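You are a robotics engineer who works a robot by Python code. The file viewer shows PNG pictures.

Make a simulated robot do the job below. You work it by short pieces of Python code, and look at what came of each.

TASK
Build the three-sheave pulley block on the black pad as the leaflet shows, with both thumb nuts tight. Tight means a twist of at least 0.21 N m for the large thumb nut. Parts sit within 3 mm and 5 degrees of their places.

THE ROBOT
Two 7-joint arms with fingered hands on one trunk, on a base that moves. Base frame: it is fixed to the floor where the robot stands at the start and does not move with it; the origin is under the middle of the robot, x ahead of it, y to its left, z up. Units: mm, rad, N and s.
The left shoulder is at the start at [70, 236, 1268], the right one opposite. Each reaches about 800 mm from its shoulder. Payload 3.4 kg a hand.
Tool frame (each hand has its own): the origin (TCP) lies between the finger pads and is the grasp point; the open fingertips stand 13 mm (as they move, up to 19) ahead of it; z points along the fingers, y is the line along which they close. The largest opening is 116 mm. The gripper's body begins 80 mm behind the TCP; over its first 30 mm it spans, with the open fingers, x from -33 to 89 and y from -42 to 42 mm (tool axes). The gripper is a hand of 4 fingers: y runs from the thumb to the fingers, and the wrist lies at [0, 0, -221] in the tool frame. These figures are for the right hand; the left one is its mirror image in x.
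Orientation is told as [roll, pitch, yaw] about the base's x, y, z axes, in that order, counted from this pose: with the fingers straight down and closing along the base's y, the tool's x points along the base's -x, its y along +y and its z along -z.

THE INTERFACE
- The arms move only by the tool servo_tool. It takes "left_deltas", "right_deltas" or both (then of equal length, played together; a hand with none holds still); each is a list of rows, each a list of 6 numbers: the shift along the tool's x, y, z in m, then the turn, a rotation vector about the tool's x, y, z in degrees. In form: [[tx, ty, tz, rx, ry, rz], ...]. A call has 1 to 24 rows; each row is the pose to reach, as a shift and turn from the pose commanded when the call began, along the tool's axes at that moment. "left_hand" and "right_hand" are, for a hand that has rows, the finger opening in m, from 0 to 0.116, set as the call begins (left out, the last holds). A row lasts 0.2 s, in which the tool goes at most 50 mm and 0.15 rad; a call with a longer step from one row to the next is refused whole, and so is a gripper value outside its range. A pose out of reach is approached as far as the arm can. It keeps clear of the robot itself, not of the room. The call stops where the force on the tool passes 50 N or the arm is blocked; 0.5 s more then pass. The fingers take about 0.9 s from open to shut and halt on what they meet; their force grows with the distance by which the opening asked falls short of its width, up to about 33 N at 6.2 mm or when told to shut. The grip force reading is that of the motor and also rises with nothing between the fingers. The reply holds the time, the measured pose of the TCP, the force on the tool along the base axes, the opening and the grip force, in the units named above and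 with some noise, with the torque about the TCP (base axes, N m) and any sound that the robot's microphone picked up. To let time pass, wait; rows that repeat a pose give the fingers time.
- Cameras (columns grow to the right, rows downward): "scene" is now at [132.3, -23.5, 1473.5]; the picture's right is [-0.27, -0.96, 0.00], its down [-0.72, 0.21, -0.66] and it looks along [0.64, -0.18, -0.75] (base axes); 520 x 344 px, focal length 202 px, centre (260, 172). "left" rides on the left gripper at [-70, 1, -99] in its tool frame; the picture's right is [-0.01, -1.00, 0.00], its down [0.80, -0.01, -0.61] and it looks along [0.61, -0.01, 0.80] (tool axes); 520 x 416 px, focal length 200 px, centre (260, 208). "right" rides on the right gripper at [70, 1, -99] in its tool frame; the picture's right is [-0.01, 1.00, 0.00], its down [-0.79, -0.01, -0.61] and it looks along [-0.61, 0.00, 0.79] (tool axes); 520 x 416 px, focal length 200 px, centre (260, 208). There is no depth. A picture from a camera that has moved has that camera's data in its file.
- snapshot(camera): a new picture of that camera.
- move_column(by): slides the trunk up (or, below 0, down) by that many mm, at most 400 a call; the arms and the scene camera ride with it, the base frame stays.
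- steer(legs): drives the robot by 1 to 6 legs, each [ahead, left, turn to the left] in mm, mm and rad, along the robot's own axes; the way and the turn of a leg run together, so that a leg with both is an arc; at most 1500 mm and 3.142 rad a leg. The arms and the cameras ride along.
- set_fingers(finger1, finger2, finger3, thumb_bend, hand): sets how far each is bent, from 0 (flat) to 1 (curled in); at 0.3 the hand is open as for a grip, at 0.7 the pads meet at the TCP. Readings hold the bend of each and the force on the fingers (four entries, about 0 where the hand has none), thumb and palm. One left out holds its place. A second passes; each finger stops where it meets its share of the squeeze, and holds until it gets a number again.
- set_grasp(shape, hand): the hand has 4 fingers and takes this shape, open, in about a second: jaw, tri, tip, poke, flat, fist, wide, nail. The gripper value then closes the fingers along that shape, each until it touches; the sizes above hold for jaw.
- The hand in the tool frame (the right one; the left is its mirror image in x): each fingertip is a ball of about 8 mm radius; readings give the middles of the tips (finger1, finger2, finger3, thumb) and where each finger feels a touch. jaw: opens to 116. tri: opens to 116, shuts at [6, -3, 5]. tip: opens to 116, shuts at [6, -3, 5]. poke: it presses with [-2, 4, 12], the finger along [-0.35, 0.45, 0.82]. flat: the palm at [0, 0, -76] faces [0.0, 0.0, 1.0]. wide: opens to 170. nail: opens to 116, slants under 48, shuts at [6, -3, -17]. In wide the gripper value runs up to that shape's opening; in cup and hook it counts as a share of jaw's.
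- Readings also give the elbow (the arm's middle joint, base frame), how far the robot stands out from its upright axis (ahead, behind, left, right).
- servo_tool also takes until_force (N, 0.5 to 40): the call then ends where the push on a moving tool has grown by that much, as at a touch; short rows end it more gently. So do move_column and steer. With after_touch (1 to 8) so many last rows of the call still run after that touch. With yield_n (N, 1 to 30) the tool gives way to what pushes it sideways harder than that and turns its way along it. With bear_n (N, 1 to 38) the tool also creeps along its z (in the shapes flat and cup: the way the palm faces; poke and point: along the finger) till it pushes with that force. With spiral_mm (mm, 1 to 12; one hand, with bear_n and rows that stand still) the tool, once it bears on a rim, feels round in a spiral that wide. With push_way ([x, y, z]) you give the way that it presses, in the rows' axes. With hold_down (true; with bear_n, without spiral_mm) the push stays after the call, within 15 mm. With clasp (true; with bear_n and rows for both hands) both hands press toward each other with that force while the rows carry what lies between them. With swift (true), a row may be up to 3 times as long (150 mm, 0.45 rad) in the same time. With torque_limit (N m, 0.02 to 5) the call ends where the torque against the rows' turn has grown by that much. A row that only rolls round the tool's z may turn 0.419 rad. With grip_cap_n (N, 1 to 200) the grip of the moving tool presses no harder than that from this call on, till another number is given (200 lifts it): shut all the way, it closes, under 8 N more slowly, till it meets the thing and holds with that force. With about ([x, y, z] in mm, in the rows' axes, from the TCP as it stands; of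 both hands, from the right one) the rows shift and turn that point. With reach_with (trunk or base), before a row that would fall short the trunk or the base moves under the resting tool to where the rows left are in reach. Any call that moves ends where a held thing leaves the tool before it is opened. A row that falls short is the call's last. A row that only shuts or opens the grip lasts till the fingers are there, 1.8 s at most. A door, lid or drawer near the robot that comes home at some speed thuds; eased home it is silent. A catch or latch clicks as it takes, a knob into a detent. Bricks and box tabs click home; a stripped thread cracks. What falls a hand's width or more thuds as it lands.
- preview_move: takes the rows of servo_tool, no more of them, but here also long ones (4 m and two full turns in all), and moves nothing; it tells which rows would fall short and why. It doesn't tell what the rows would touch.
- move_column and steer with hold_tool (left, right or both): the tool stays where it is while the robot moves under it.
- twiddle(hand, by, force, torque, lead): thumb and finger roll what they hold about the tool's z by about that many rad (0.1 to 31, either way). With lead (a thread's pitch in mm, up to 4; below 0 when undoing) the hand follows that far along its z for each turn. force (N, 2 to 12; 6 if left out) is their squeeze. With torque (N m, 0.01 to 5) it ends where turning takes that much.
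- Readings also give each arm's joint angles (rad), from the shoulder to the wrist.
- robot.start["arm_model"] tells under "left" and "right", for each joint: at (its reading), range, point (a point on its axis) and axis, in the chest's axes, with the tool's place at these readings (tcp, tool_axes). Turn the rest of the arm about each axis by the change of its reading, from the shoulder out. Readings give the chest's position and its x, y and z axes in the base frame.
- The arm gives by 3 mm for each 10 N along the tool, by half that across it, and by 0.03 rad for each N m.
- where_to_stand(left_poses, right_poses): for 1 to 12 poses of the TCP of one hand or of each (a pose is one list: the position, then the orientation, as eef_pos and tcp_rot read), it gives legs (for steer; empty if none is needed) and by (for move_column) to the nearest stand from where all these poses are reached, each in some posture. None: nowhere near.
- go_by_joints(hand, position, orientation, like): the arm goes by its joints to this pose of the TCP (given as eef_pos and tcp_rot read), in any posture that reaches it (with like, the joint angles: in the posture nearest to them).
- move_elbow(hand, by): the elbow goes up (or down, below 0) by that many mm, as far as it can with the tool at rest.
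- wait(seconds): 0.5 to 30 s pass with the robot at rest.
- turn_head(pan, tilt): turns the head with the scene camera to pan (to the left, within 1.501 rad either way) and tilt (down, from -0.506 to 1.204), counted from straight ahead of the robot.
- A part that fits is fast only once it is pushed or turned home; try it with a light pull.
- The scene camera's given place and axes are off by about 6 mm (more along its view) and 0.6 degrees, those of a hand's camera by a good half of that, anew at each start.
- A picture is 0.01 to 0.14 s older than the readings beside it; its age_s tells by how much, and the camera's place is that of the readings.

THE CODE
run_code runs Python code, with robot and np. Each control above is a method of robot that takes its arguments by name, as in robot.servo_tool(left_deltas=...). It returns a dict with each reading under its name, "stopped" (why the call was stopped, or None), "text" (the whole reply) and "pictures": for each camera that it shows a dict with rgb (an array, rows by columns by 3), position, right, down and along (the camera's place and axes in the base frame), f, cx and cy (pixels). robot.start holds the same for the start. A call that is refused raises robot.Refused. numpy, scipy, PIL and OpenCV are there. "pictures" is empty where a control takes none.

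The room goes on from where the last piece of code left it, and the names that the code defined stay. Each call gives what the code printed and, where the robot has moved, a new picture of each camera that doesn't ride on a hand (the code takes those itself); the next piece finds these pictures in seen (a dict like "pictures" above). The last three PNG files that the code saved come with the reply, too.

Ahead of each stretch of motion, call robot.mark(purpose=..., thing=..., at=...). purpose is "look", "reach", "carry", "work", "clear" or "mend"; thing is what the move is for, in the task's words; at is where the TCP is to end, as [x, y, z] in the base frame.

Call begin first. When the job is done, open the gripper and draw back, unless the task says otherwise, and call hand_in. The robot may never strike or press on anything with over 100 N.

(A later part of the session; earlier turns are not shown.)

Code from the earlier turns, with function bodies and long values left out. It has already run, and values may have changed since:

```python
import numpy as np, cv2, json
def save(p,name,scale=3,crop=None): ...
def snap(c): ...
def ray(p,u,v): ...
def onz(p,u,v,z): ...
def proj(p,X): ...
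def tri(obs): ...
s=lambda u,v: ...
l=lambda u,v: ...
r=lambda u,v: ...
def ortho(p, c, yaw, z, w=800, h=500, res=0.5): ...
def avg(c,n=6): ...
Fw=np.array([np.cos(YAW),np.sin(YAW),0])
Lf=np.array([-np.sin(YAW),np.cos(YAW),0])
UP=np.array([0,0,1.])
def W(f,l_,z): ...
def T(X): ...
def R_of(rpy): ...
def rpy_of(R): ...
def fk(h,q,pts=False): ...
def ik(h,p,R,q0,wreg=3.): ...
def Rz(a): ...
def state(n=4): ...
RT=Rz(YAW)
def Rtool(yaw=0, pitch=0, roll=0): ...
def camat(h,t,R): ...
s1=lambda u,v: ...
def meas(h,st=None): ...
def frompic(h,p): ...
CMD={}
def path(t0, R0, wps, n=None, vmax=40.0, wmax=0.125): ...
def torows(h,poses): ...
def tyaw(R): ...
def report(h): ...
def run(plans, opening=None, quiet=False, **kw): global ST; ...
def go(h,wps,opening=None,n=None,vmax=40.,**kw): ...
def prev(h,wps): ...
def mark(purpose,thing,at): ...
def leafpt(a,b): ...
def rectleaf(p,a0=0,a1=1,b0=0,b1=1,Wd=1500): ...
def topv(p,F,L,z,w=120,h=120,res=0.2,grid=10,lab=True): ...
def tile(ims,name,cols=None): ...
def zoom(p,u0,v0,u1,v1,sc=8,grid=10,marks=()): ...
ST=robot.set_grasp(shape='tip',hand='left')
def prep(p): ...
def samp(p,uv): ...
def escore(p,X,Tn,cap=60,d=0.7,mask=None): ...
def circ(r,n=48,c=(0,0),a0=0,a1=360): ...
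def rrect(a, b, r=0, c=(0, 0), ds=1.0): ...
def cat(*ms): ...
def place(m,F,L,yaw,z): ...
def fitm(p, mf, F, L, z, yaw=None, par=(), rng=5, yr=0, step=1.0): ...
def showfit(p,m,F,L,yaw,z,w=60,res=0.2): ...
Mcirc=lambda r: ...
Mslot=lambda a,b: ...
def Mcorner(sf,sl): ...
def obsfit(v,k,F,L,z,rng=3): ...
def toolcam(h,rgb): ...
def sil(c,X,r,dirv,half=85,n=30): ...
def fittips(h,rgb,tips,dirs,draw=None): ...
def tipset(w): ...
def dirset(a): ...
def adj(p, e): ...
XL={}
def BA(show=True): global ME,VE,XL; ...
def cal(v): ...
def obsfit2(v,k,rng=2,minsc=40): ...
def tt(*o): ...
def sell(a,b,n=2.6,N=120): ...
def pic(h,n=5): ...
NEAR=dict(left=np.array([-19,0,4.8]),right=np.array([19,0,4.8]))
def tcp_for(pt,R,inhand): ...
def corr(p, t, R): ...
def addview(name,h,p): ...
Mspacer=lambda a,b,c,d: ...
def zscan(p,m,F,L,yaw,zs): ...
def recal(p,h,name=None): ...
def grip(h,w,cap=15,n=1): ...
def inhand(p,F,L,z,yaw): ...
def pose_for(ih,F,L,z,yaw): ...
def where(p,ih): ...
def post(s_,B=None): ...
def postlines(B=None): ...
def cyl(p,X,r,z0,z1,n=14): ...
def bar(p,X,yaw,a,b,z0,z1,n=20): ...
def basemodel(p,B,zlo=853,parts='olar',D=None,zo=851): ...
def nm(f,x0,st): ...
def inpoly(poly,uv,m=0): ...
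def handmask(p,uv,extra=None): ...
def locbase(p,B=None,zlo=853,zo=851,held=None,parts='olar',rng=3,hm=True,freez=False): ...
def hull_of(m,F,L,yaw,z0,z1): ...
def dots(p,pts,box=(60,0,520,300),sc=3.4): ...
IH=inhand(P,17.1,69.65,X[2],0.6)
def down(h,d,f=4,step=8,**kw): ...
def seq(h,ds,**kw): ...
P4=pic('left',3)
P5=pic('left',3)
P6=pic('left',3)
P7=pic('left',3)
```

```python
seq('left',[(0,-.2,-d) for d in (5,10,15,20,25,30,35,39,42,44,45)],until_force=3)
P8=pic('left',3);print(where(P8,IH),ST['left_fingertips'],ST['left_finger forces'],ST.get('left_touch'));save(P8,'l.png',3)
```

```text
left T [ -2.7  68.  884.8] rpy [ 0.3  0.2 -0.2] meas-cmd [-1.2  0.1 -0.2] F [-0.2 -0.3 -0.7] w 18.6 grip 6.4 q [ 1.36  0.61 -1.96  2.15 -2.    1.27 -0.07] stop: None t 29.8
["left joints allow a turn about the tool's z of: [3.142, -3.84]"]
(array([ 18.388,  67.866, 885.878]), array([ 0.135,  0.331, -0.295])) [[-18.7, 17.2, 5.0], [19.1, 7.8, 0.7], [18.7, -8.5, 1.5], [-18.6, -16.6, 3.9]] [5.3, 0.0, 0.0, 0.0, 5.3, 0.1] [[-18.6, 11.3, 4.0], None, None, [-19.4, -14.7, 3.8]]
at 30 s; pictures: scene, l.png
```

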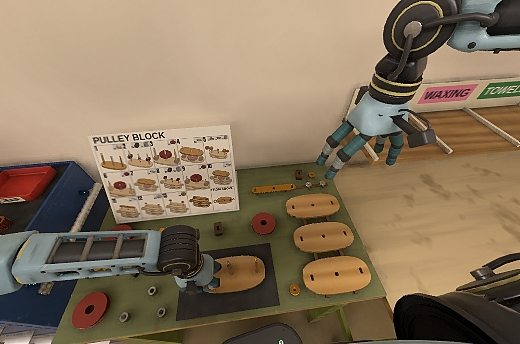

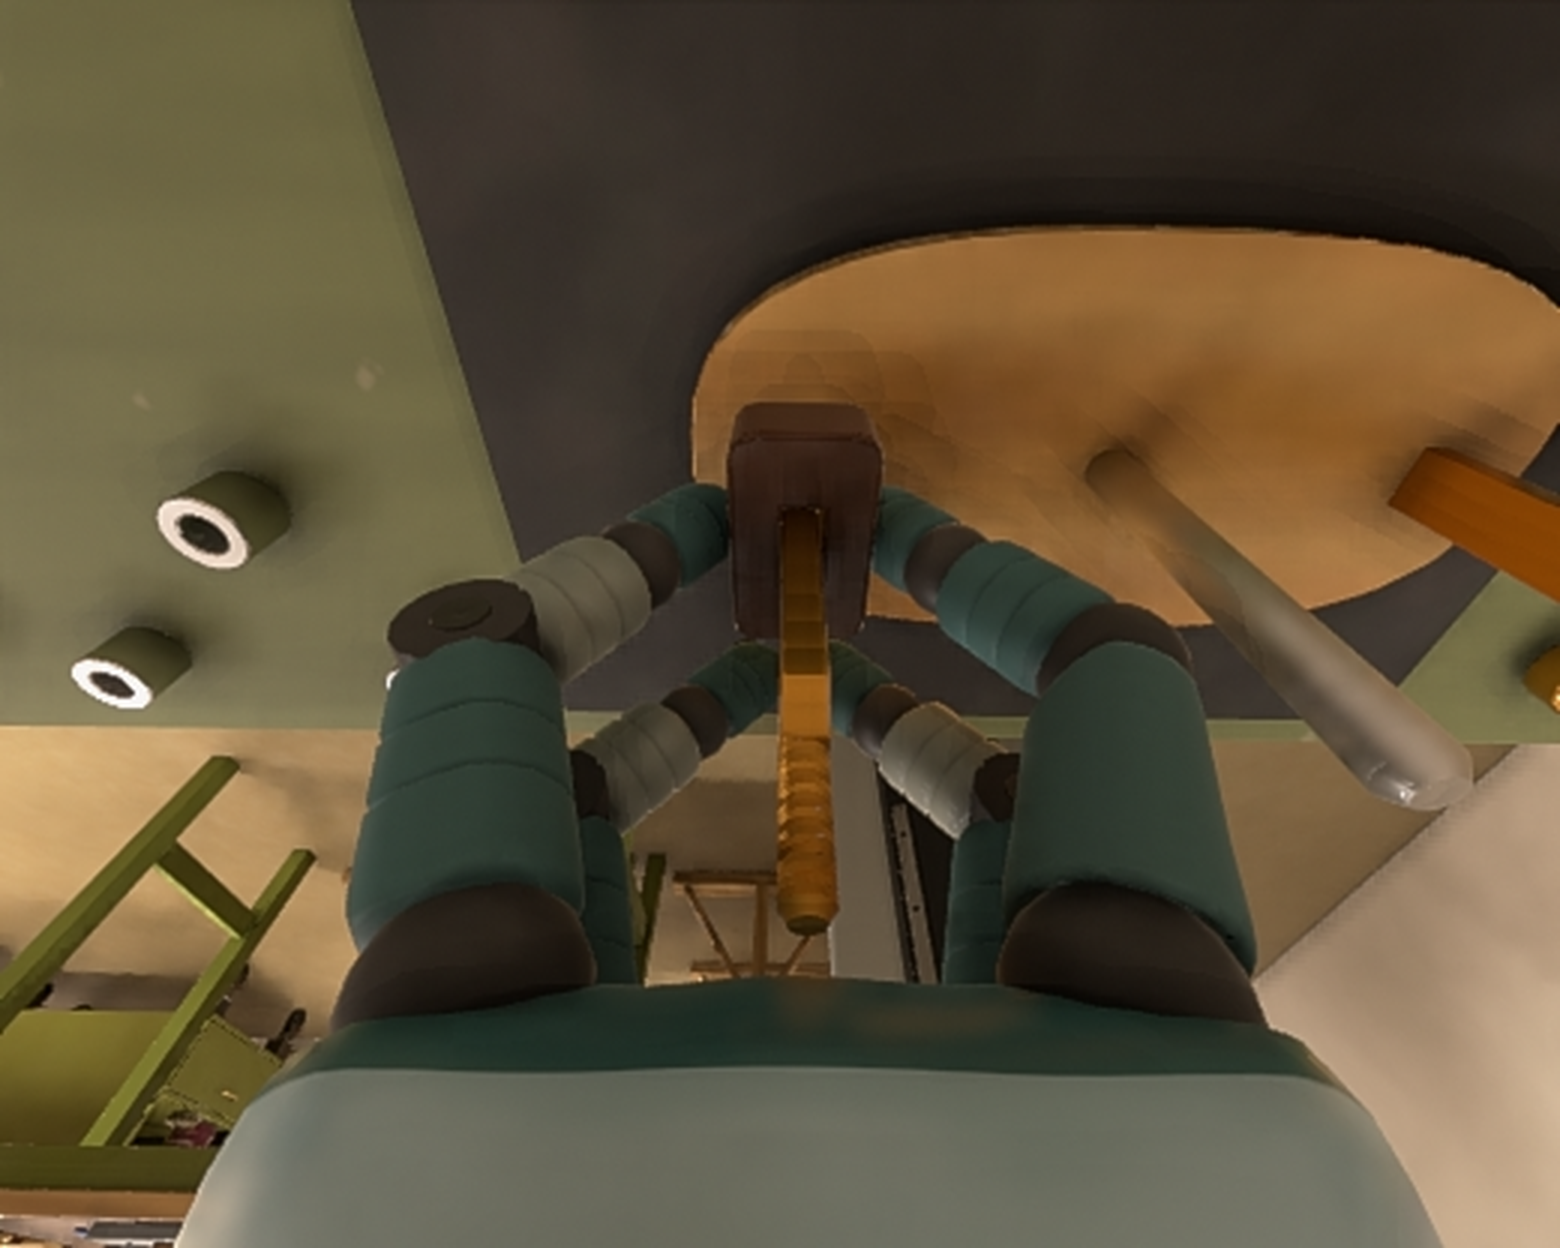

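```python
t,R=CMD['left'];mark('clear','spacer',t+15*UP+60*Fw)
run({'left':[(t,R)]},{'left':35})
Rg=Rtool(6.3);tg=corr(P8,tcp_for(W(161.7,35.8,878),Rg,NEAR['left']),Rg)
mark('reach','spacer',tcp_for(W(161.7,35.8,850),Rg,NEAR['left']))
go('left',[(t+12*UP+15*Fw+3*Lf,R),(t+18*UP+72*Fw+3*Lf,R),tg])
P=pic('left');print(T(P['t']),tyaw(P['R']))
x,sc=fitm(P,Mslot,161.7,35.8,856.5,6.3,(7.6,3.3),rng=3);print(x,sc)
x2,sc=fitm(P,Mspacer,*x[:2],856.5,6.3,(20.2,12.9,7.6,3.3),rng=1);print(x2,sc)
save(P,'l.png',3)
```

```text
left T [ -2.8  67.8 884.7] rpy [ 0.3  0.2 -0.2] meas-cmd [-1.3 -0.  -0.3] F [ 0.2 -0.1  0. ] w 34.7 grip 0.1 q [ 1.36  0.61 -1.96  2.15 -2.01  1.27 -0.07] stop: None t 30.9
["left joints allow a turn about the tool's z of: [3.142, -3.84]"]
left T [141.4  35.9 885. ] rpy [-0.1 -0.2  6.2] meas-cmd [0.3 1.7 1.3] F [ 0.5  0.3 -0.2] w 34.8 grip 0.1 q [ 1.35  0.33 -1.81  1.54 -1.78  1.25 -0.34] stop: None t 32.7
["left joints allow a turn about the tool's z of: [2.618, -3.84]"]
[142.493  35.484 884.904] [-0.102 -0.08   6.214]
[161.643  36.221   8.627   7.515   3.15 ] 54.31400680541992
[161.407  36.212   8.095  20.249  12.584   7.707   3.151] 38.356300354003906
at 33 s; pictures: scene, l.png
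```

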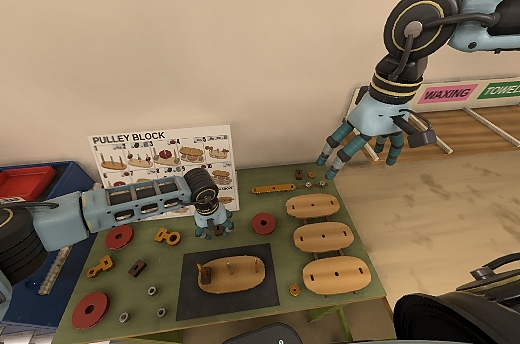

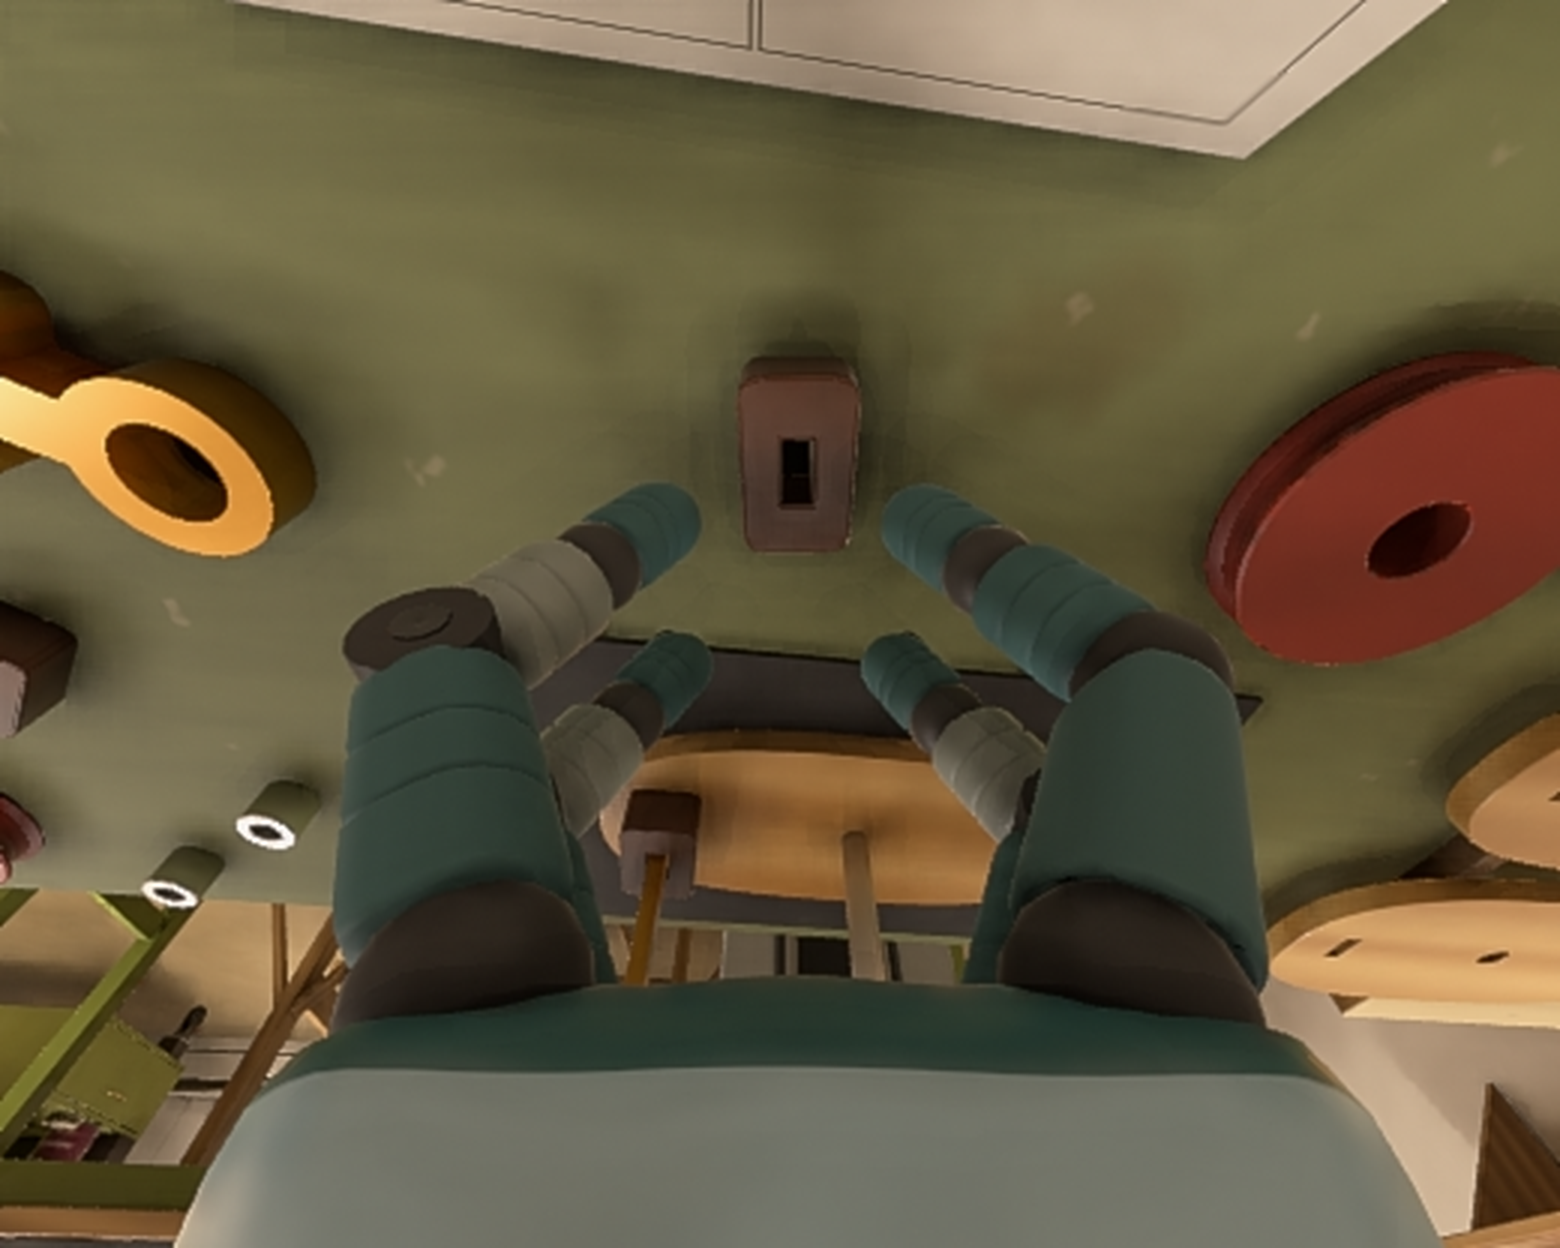

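```python
Rg=Rtool(7.5)
go('left',[corr(P,tcp_for(W(161.5,36.2,850.0),Rg,NEAR['left']),Rg)],n=5)
grip('left',14,6)
Pg=pic('left');print(T(Pg['t']),tyaw(Pg['R']),ST.get('left_touch'))
ztop=T(Pg['t'])[2]+1.7
x,sc=fitm(Pg,Mspacer,161.5,36.2,ztop,7.5,(20.3,12.8,7.6,3.2),rng=2);print(x,sc)
x2,sc=fitm(Pg,Mslot,161.5,36.2,ztop,7.5,(7.6,3.2),rng=2);print(x2,sc)
IH=inhand(Pg,x2[0],x2[1],ztop,x[2]);print(IH[0])
assert ST['left_finger forces'][0]>3 and ST['left_finger forces'][4]>3
BASE=np.array([17.3,-3.9,-0.25]);pf=post(-1)
t3=corr(Pg,*pose_for(IH,*pf,958.5+14+16.5,0))
t1=(CMD['left'][0]+40*UP-5*Fw,CMD['left'][1]);t2=(t3[0]+80*Fw+35*Lf-14*UP,t3[1])
mark('carry','spacer',pose_for(IH,*pf,885,0)[0])
go('left',[t1,t2,t3])
P=pic('left');X,e=where(P,IH);print(X,e,ST['left_fingertips'],ST.get('left_touch'))
x,sc=fitm(P,Mspacer,*X,0,(20.3,12.8,7.6,3.2),rng=2);print(x,sc)
x2,sc=fitm(P,Mslot,*X,0,(7.6,3.2),rng=2);print(x2,sc)
B,pts=locbase(P,zlo=870,held=hull_of(rrect(20.3,13,5),*X[:2],0,X[2]-16.5,X[2]));print(post(-1,B))
dots(P,np.r_[pts,place(Mspacer(*x[3:]),*x[:3],X[2])[0]],(0,0,460,300)).save('l.png')
```

```text
left T [141.7  33.5 853.3] rpy [-0.2  0.3  7.6] meas-cmd [ 0.4  1.1 -0.3] F [-0.2  1.2  2. ] w 35.5 grip 0.1 q [ 1.3   0.29 -1.83  1.46 -1.81  1.21 -0.34] stop: None t 34.1
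["left joints allow a turn about the tool's z of: [2.618, -3.84]"]
left T [141.6  34.  853.4] rpy [0.  0.1 7.6] meas-cmd [ 0.3  1.6 -0.2] F [-0.4  1.8  3.2] w 19.4 grip 6.2 q [ 1.3   0.29 -1.83  1.46 -1.81  1.21 -0.34] stop: None t 35.2
["left joints allow a turn about the tool's z of: [2.618, -3.84]"]
[[-18.7, 20.4, 4.8], [19.1, 10.3, 1.8], [18.7, -10.9, 2.2], [-17.3, -17.3, 3.9]] [8.5, 0.0, 0.0, 0.0, 5.1, 0.0]
[142.061  33.146 854.302] [-0.042  0.083  7.638] [[-19.4, 18.2, 7.8], None, None, [-19.3, -10.3, 4.7]]
[160.472  37.343   7.162  20.793  13.159   7.395   2.982] 38.45598220825195
[160.27   37.35    7.232   7.499   2.958] 51.14591979980469
[-18.604   1.745  -1.728]
left T [ -3.1 -78.  986.1] rpy [-0.3 -0.1  0.5] meas-cmd [-0.8 -0.2 -0.5] F [-0.3 -0.1  0.4] w 19.2 grip 6.1 q [ 1.49  0.12 -1.72  1.97 -1.71  1.46  0.16] stop: None t 37.6
["left joints allow a turn about the tool's z of: [3.142, -2.967]"]
[ 18.042 -75.388 987.199] [-0.202 -0.115  0.076] [[-19.5, 20.1, 5.4], [19.4, 8.0, 0.6], [18.9, -10.5, 2.3], [-17.3, -17.3, 3.9]] [[-17.4, 13.8, 4.6], None, None, [-18.5, -12.2, 4.3]]
[ 18.454 -75.512   0.102  21.164  12.728   7.853   3.102] 42.16358947753906
[ 18.438 -75.5    -0.346   7.85    3.076] 41.91370391845703
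base [18.55 -3.57 -0.91] 55 n 225
[ 17.416 -74.758]
at 38 s; pictures: scene, l.png
```

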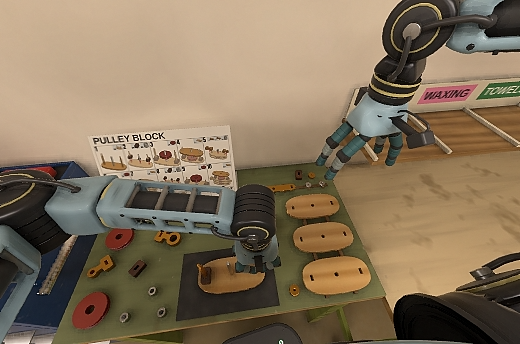

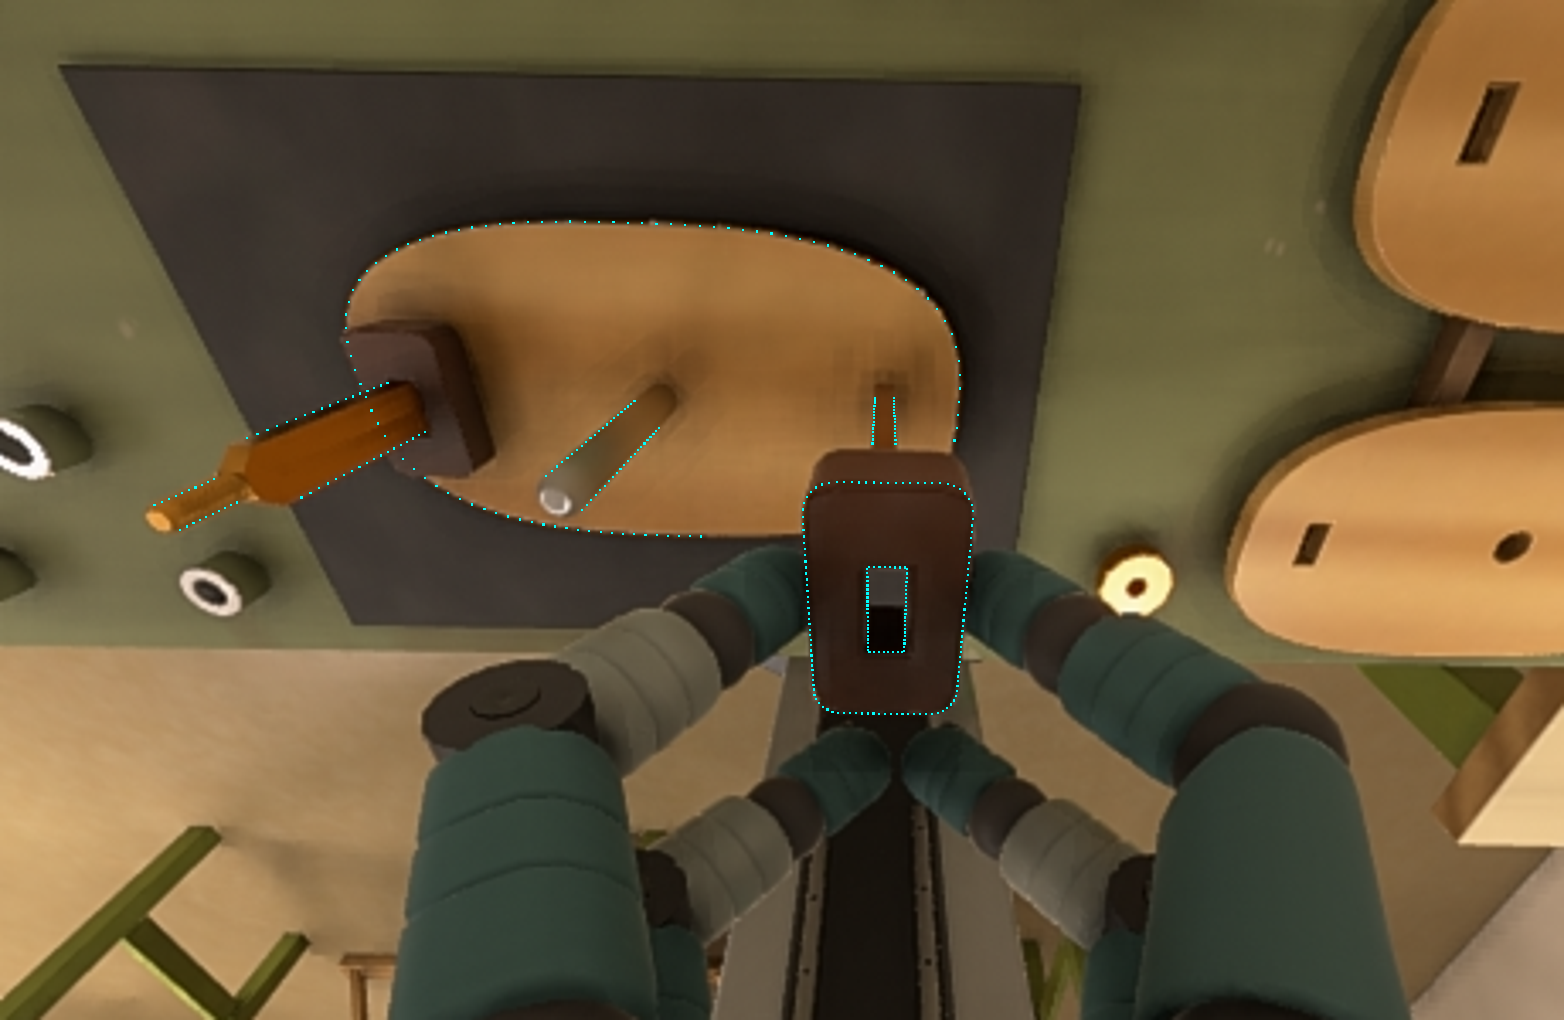

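```python
IH=inhand(P,x[0],x[1],X[2],0.0)
def lower(h,tgt,zs,f=3,**kw):
    # tgt: corrected command pose at some height; zs: further drops (mm, cumulative) from the present height
    t0,R0=CMD[h];t,R=tgt
    return run({h:[(np.r_[t[:2],t0[2]-z],R) for z in zs]},until_force=f,**kw)
tg=corr(P,*pose_for(IH,*post(-1,B),X[2],B[2]))
lower('left',tg,[4,9,13,16,19,22,25,28,X[2]-16.5-940.5])
P2=pic('left',3);X,e=where(P2,IH);print(X,e,ST['left_finger forces'])
x,sc=fitm(P2,Mspacer,*X,0,(20.3,12.8,7.6,3.2),rng=1);print(x,sc)
B2,pts=locbase(P2,B,zlo=870,held=hull_of(rrect(20.3,13,5),*X[:2],0,X[2]-16.5,X[2]),rng=2);print(post(-1,B2))
tile([zoom(P,205,115,325,225,6.5),zoom(P2,205,115,325,225,6.5)],'l.png')
```

```text
left T [ -3.8 -76.3 956.9] rpy [-0.3  0.1 -0.5] meas-cmd [-0.4  0.4  0.5] F [0.8 0.2 0.4] w 19.2 grip 6.3 q [ 1.44  0.11 -1.78  1.94 -1.77  1.41  0.14] stop: None t 39.8
["left joints allow a turn about the tool's z of: [3.142, -3.142]"]
[ 16.469 -75.85  958.88 ] [ 0.036  0.203 -0.991] [5.7, 0.0, 0.0, 0.1, 5.7, 0.1]
[ 15.813 -75.873  -0.928  20.5    12.784   7.556   2.79 ] 39.052490234375
base [17.87 -4.5  -0.82] 52 n 206
[ 16.853 -75.697]
at 40 s; pictures: scene, l.png
```

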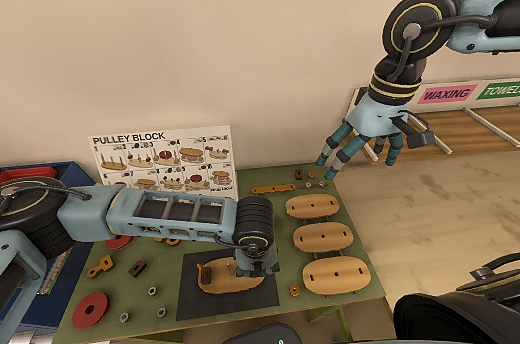

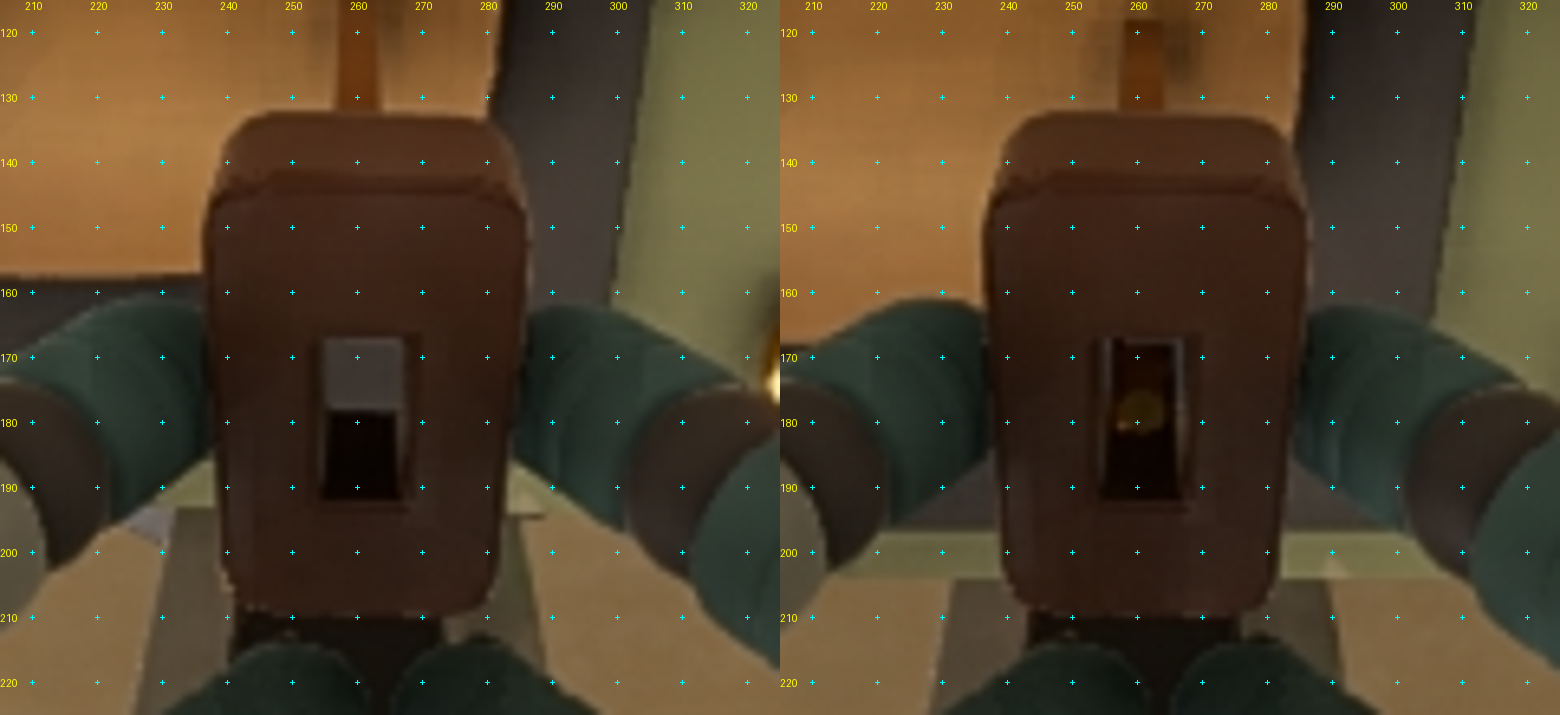

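```python
seq('left',[(0.4,0.1,-d) for d in (2,4,6,8,10.5,14,18,23,28,33,38,43,48,53,58,63,67,70,72)],until_force=3)
P3=pic('left',3);print(where(P3,IH),ST['left_finger forces']);save(P3,'l.png',3)
```

```text
left T [ -3.1 -77.5 885.4] rpy [-0.3  0.1 -0.5] meas-cmd [-0.2 -0.9  1. ] F [-0.5  0.9  0.1] w 19.6 grip 6.1 q [ 1.33  0.08 -1.91  1.83 -1.9   1.3   0.11] stop: None t 44.0
["left joints allow a turn about the tool's z of: [3.142, -3.491]"]
(array([ 16.985, -75.559, 887.814]), array([ 0.025,  0.129, -0.928])) [6.3, 0.0, 0.1, 0.0, 6.0, 0.1]
at 44 s; pictures: scene, l.png
```

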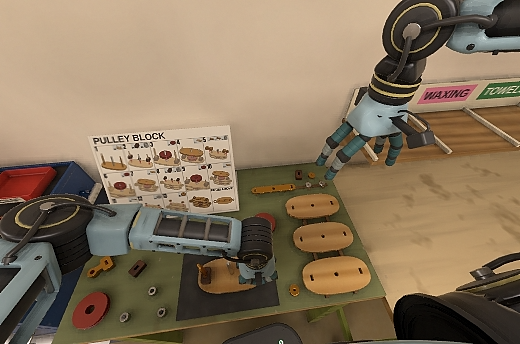

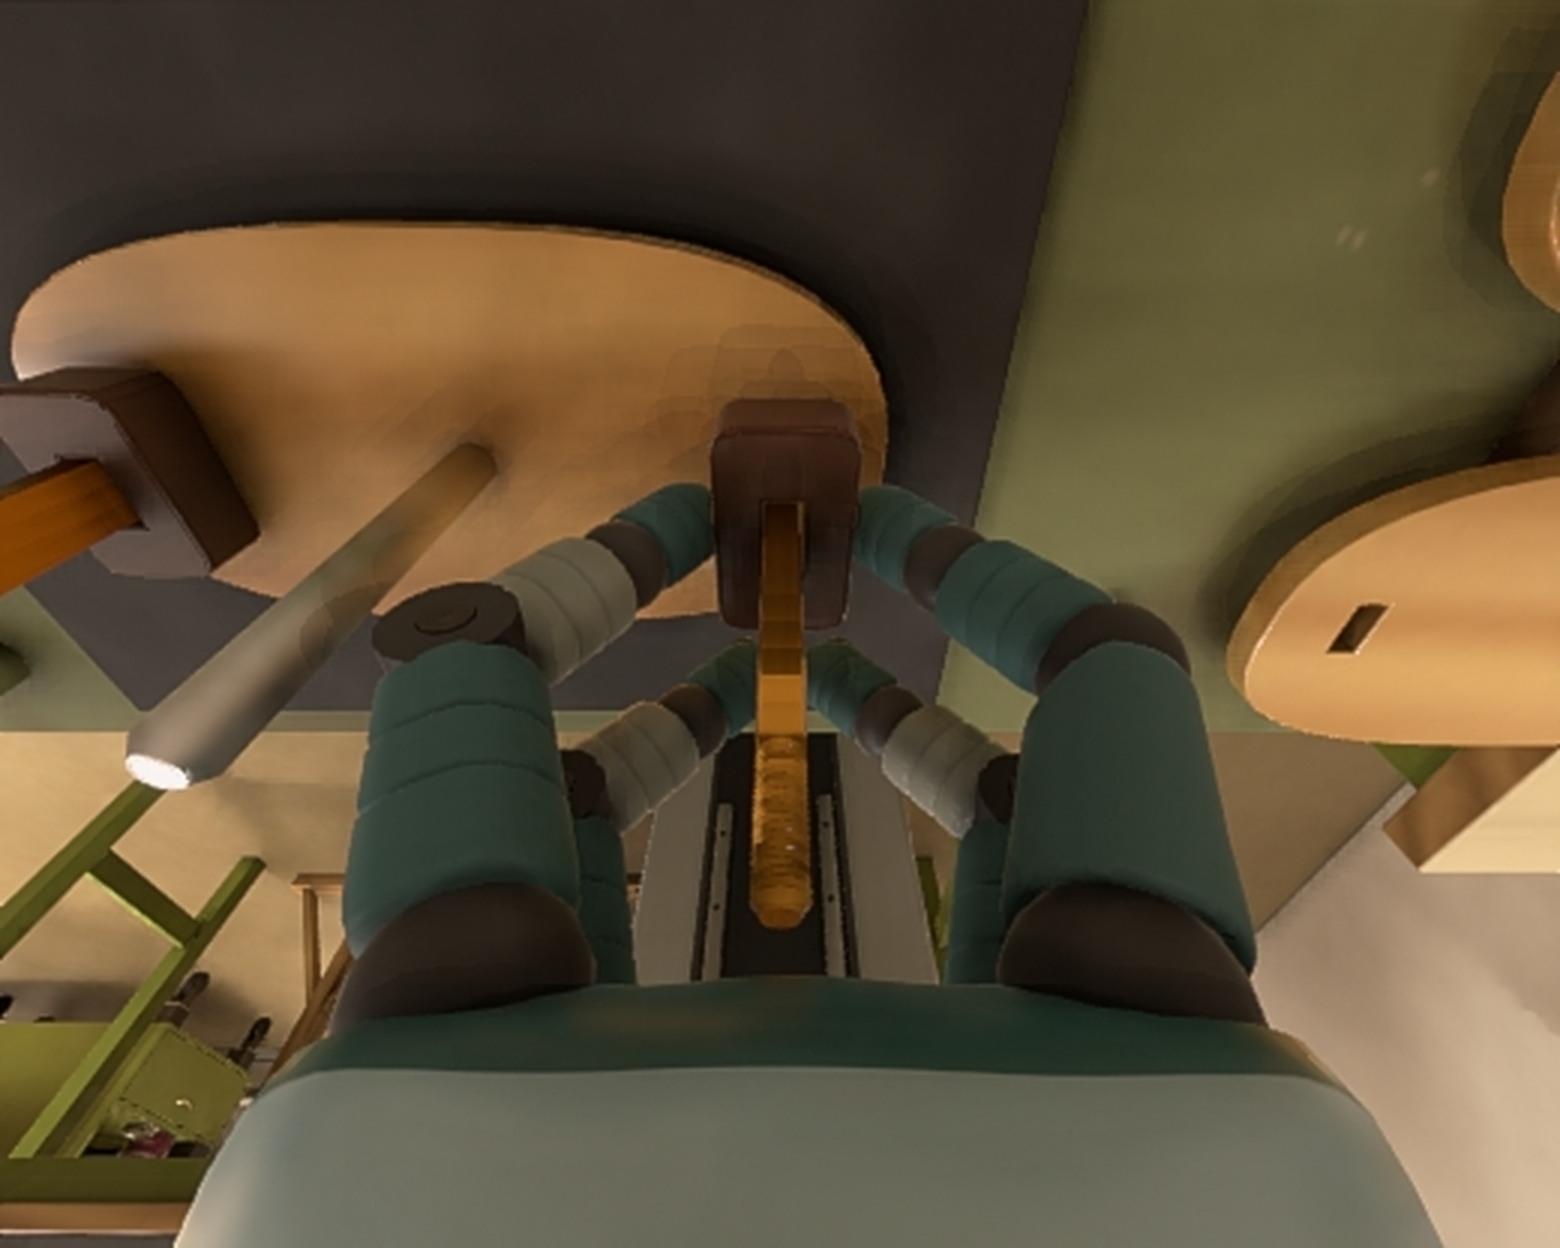

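```python
t,R=CMD['left'];mark('clear','spacer',t+95*UP)
Rg=Rtool(0);tg=corr(P3,tcp_for(W(-52.3,178,880),Rg,NEAR['left']),Rg)
off=P3['cmd'][0]-P3['t']
wps=[(t+70*UP-2*Lf,R),(W(0,-55,984)+off,R),(W(-5,90,984)+off,R),(W(-45,165,935)+off,R),tg]
r_=prev('left',wps)
if 'every row' in r_['text']:
    run({'left':[(t,R)]},{'left':34})
    mark('reach','bush',tcp_for(W(-52.3,178,850),Rg,NEAR['left']))
    go('left',wps)
    P=pic('left');print(T(P['t']),tyaw(P['R']))
    Mring=lambda a,b:cat(circ(a,40),circ(b,56))
    x,sc=fitm(P,Mring,-52.3,178,855.1,None,(5.5,9),rng=3);print(x,sc)
    save(P,'l.png',3)
```

```text
every row is in reach
left fingertips at the last pose, as now bent (base frame): [[608.0, 124.0, 877.0], [568.0, 127.0, 881.0], [562.0, 110.0, 880.0], [594.0, 90.0, 878.0]]
left T [ -2.5 -78.  885.1] rpy [-0.3  0.1 -0.5] meas-cmd [ 0.5 -1.4  0.7] F [0.  0.4 0.4] w 33.3 grip 0.0 q [ 1.33  0.08 -1.91  1.83 -1.91  1.29  0.11] stop: None t 45.1
["left joints allow a turn about the tool's z of: [3.142, -3.491]"]
left T [-72.2 180.  881.4] rpy [-0.1 -0.1 -0. ] meas-cmd [ 0.1  1.5 -1.7] F [-0.5  0.9 -0.8] w 33.2 grip 0.0 q [ 1.37  1.17 -2.12  2.46 -2.23  1.2  -0.27] stop: None t 48.3
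["left joints allow a turn about the tool's z of: [2.793, -3.316]"]
[-70.692 180.571 881.434] [-0.128 -0.056  0.136]
[-51.359 177.941  -0.003   5.217   9.11 ] 50.637697268016815
at 48 s; pictures: scene, l.png
```

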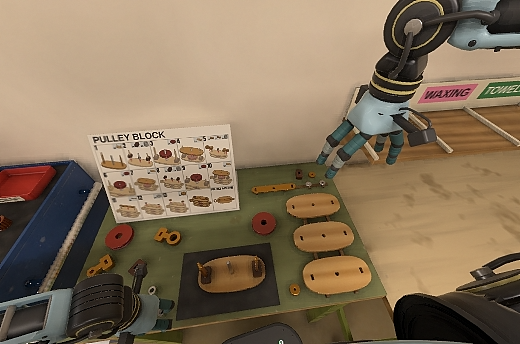

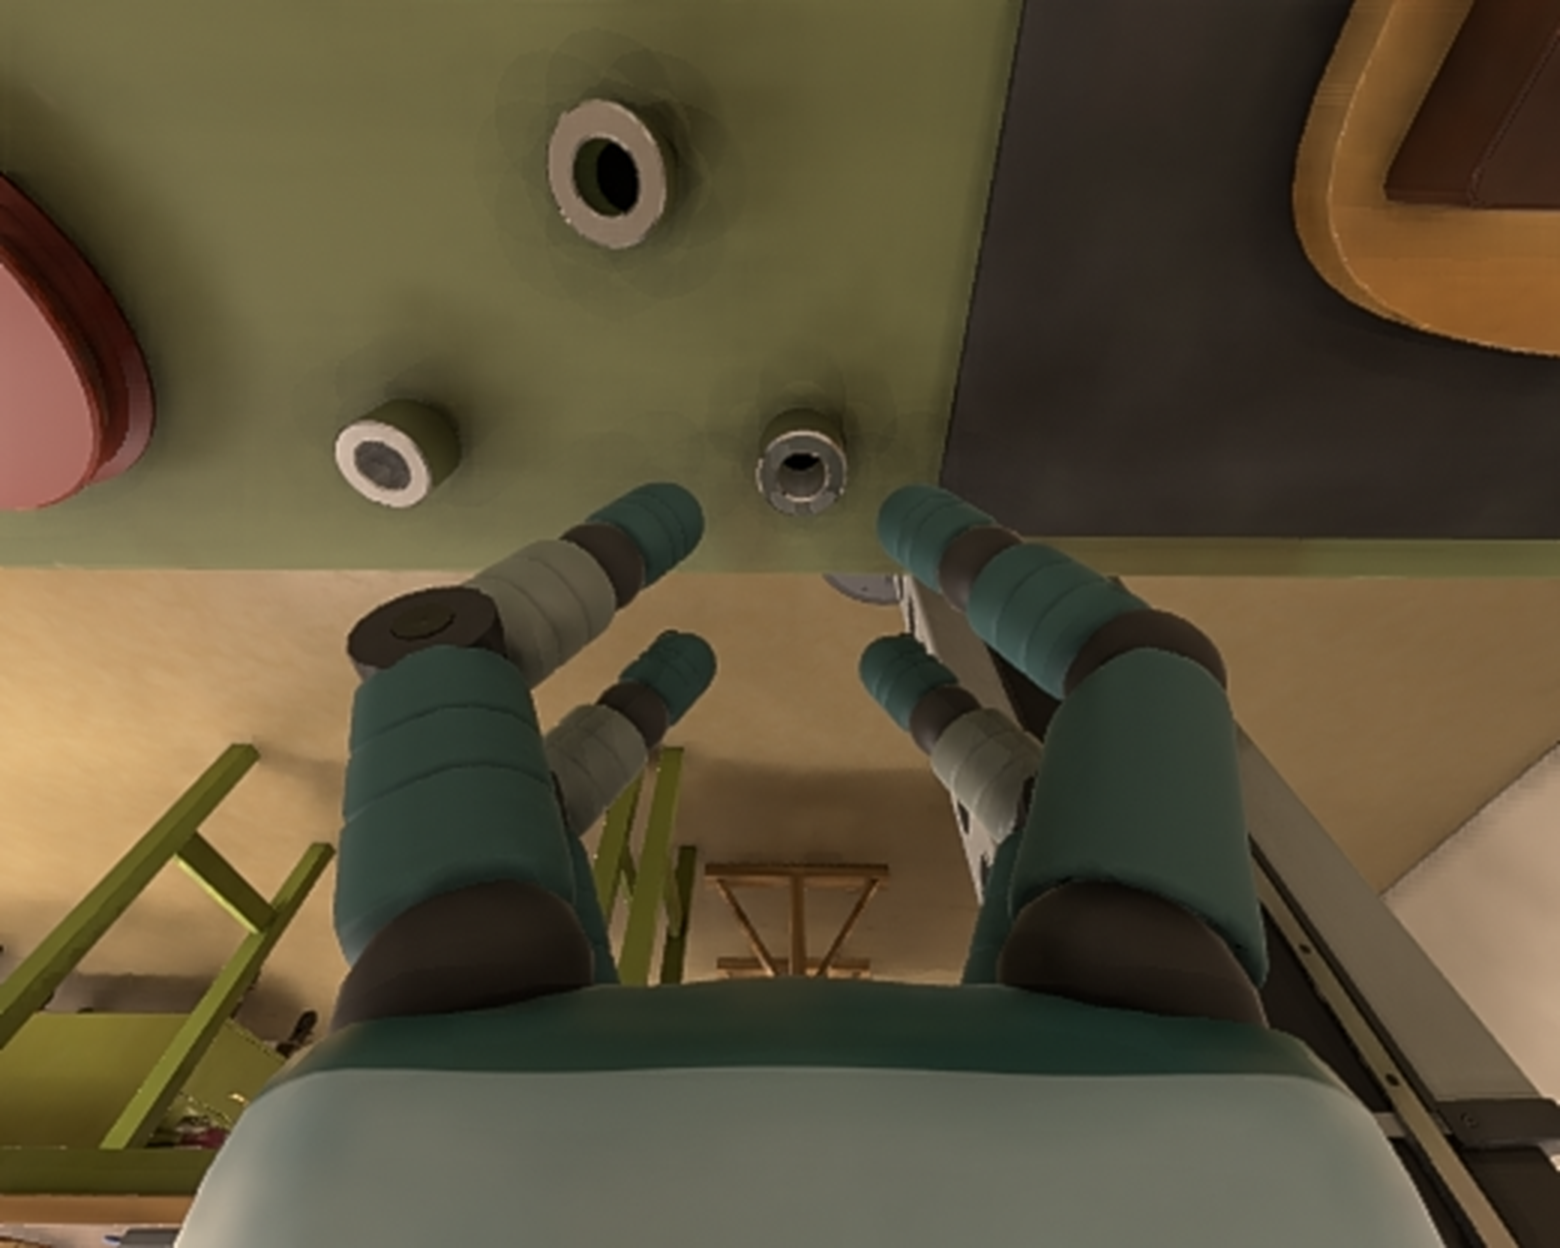

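```python
STATIC={'pad':(rrect(85.35,135.5,0,ds=3),10.35,7.5,0,840.5)}
for k in('b1','b2','b3'): STATIC[k]=(cat(circ(5.4,14),circ(9.1,22)),*XL[k][:2],0,855.1)
for k in('shA','shB','shC'): STATIC[k]=(cat(circ(9.8,24),circ(38.3,50)),*XL[k][:2],0,854.9)
STATIC['ring']=(circ(11.3,30),*XL['ring'][:2],0,856.5);STATIC['ring2']=(circ(5.8,20),*XL['ring2'][:2],0,856.5)
for k,y in(('E1',-22),('E2',35.6),('S3',-34),('S4',-10)): STATIC[k]=(rrect(7.4,3.3,0,ds=2),*XL[k][:2],y,856.5)
for k in('c1','c2','c3'): STATIC[k]=(cat(circ(5.4,16),rrect(7.3,3.3,0,(0,71.2),2),rrect(7.3,3.3,0,(0,-71.2),2)),*XL[k][:2],0,860.4)
def refine(p,held=None,hm=True,skip=(),extra=None):
    ms=[place(v[0],*v[1:]) for k,v in STATIC.items() if k not in skip]+([extra] if extra else []);X,Tn=cat(*ms)
    dep=(X-p['position'])@p['along'];X=X[dep>20];Tn=Tn[dep>20];uv=proj(p,X)
    ok=handmask(p,uv,held)&(np.linalg.norm(X-p['position'],axis=1)<420);X=X[ok];Tn=Tn[ok]
    def f(x,d=.7): return -escore(p,X-RT@x,Tn,d=d)+0.15*np.sum(np.square(x))
    x0=min((np.array([a,b,c],float) for a in(-2,-1,0,1,2) for b in(-2,-1,0,1,2) for c in(-2,0,2)),key=lambda x:f(x,1.))
    x,sc=nm(f,x0,[.5,.5,.5]);q=dict(p);q['position']=p['position']+RT@x;q['t']=p['t']+RT@x
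    print('refine',x.round(2),round(sc),len(X),'tool',T(q['t']).round(1),'tool-cmd',(T(q['t'])-T(q['cmd'][0])).round(1));return q
Pq=refine(P)
x,sc=fitm(Pq,Mring,-52.3,178,855.1,None,(5.5,9),rng=2);print(x,sc)
for k in('b1','b2'): print(fitm(Pq,Mring,*XL[k],None,(5.5,9),rng=1))
```

```text
refine [-0.75 -0.23  0.1 ] 51 165 tool [-71.4 180.3 881.5] tool-cmd [ 0.8  1.9 -1.6]
[-52.152 177.712   0.005   5.219   9.12 ] 50.637508640622826
(array([  0.84 , 212.027,   0.027,   5.438,   9.876]), np.float64(66.07308289076946))
(array([-50.54 , 270.236,   0.003,   5.772,   9.661]), np.float64(79.96673436282474))
at 48 s; pictures: none, as the robot has not moved
```

```python
Rg=Rtool(0)
go('left',[corr(Pq,tcp_for(W(x[0],x[1],850.2),Rg,NEAR['left']),Rg)],n=5)
grip('left',8,5)
del STATIC['b3']
Pg=refine(pic('left'),held=hull_of(circ(10),-52,178,0,840,856));print(ST.get('left_touch'))
x,sc=fitm(Pg,Mring,-52.2,177.7,855.1,None,(5.3,9.2),rng=2);print(x,sc)
IH=inhand(Pg,x[0],x[1],855.1,0);print(IH[0])
assert ST['left_finger forces'][0]>2.5 and ST['left_finger forces'][4]>2.5
BASE=np.array([17.6,-3.9,-0.85])
t3=corr(Pg,*pose_for(IH,*BASE[:2],943+15+14.6,0))
t0=CMD['left'][0];R=CMD['left'][1]
# pass the left post on the near side, above its tip
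wps=[(t0+30*UP+8*Fw,R),(t0+95*UP+45*Fw-35*Lf,R),(t3[0]-8*Fw+80*Lf+10*UP,t3[1]),(t3[0]+30*Lf+8*UP,t3[1]),t3]
for p_,_ in path(*CMD['left'],wps): print(T(p_).round(),end=' ')
prev('left',wps)
tile([zoom(Pg,205,115,325,225,6.5),showfit(Pg,Mring(*x[3:]),*x[:3],855.1,40,.06)],'l.png')
```

```text
left T [-73.2 176.7 855.5] rpy [-0.1  0.  -0. ] meas-cmd [-1.3  0.8 -1.1] F [ 0.4  0.1 -0.8] w 33.2 grip 0.1 q [ 1.3   1.11 -2.13  2.39 -2.29  1.16 -0.24] stop: None t 49.6
["left joints allow a turn about the tool's z of: [2.967, -3.316]"]
left T [-72.3 175.5 855.5] rpy [-0.1  0.  -0. ] meas-cmd [-0.4 -0.3 -1.1] F [ 1.1 -0.3  0.8] w 13.1 grip 4.6 q [ 1.3   1.11 -2.13  2.39 -2.29  1.16 -0.24] stop: None t 50.8
["left joints allow a turn about the tool's z of: [2.967, -3.316]"]
[[-18.6, 15.6, 5.3], [18.6, 7.3, 1.8], [19.2, -8.1, 1.3], [-17.4, -14.4, 5.4]] [5.1, 0.0, 0.1, 0.0, 5.1, 0.0]
refine [ 0.   -1.66  0.23] 55 121 tool [-71.3 175.6 854.8] tool-cmd [ 0.6 -0.2 -1.8]
[[-17.9, 10.1, 4.5], None, None, [-19.7, -8.4, 4.9]]
[-52.146 176.521  -0.034   5.311   9.861] 49.524751646149504
[-19.177   0.892  -0.28 ]
[-69. 176. 871.] [-59. 174. 899.] [-41. 160. 929.] [-26. 139. 954.] [-17. 110. 974.] [-10.  75. 984.] [ -3.  39. 983.] [ -2.   9. 979.] [ -2.  -5. 974.] every row is in reach
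left fingertips at the last pose, as now bent (base frame): [[606.0, -75.0, 969.0], [567.0, -69.0, 972.0], [562.0, -83.0, 972.0], [594.0, -102.0, 968.0]]
at 51 s; pictures: scene, l.png
```

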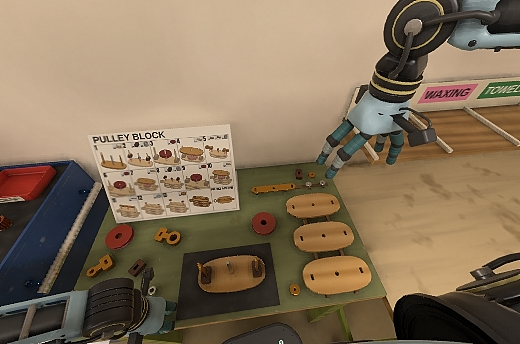

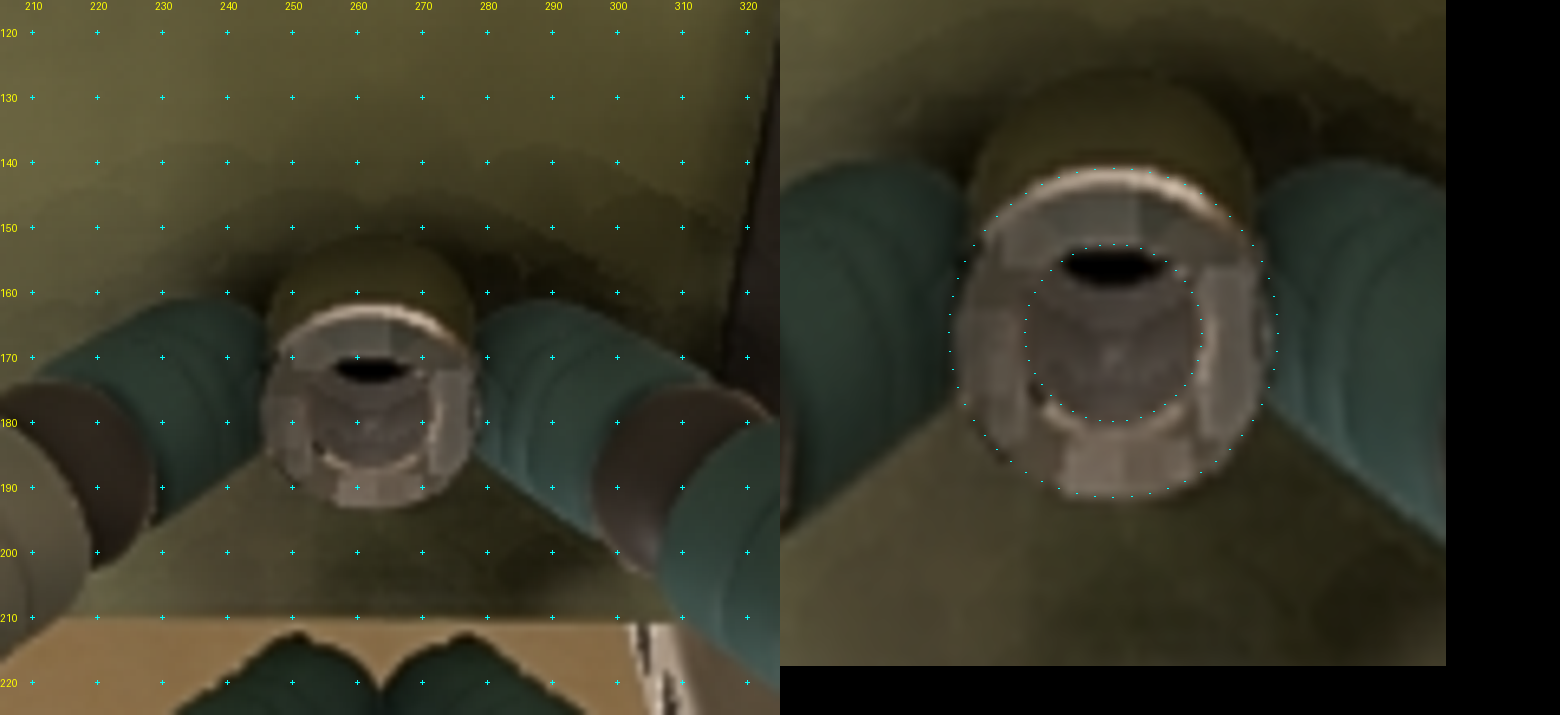

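```python
mark('carry','bush',pose_for(IH,*BASE[:2],866,0)[0])
go('left',wps)
P=pic('left');X,e=where(P,IH);print(X,e,ST['left_finger forces'],ST.get('left_touch'))
hl=hull_of(circ(10),*X[:2],0,X[2]-15,X[2])
P=refine(P,held=hl);X,e=where(P,IH)
x,sc=fitm(P,Mring,*X,None,(5.3,9.6),rng=1);print(x,sc)
B,pts=locbase(P,zlo=870,held=hl)
pp=refine(P3);print('axle tip',[ (z,T(onz(pp,157/3,772/3,z)).round(1)) for z in(941,943,945)])
dots(P,np.r_[pts,place(Mring(*x[3:]),*x[:3],X[2])[0]],(30,0,490,300)).save('l.png')
```

```text
left T [ -1.7  -5.4 973. ] rpy [0. 0. 0.] meas-cmd [ 0.5 -0.8 -1.1] F [-0.1 -0.9 -0.9] w 13.1 grip 5.1 q [ 1.52  0.38 -1.78  2.15 -1.74  1.41  0.08] stop: None t 53.2
["left joints allow a turn about the tool's z of: [2.967, -2.967]"]
[ 17.765  -3.786 973.508] [0.132 0.041 0.082] [5.2, 0.0, 0.1, 0.1, 5.2, 0.0] [[-17.4, 10.2, 4.8], None, None, [-18.7, -9.2, 4.7]]
refine [ 0.05 -1.32  0.08] 63 289 tool [ -1.4  -6.1 973.3] tool-cmd [ 0.8 -1.5 -0.8]
[18.033 -5.223 -0.011  5.29  10.039] 46.925312302574625
base [17.6  -4.88 -0.84] 53 n 240
refine [ 0.19 -0.83 -1.04] 46 93 tool [ -1.8 -77.9 885.1] tool-cmd [ 1.1 -1.3  0.7]
axle tip [(941, array([ 18. ,  -5.4, 941. ])), (943, array([ 20.5,  -8.7, 943. ])), (945, array([ 23. , -11.9, 945. ]))]
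at 53 s; pictures: scene, l.png
```

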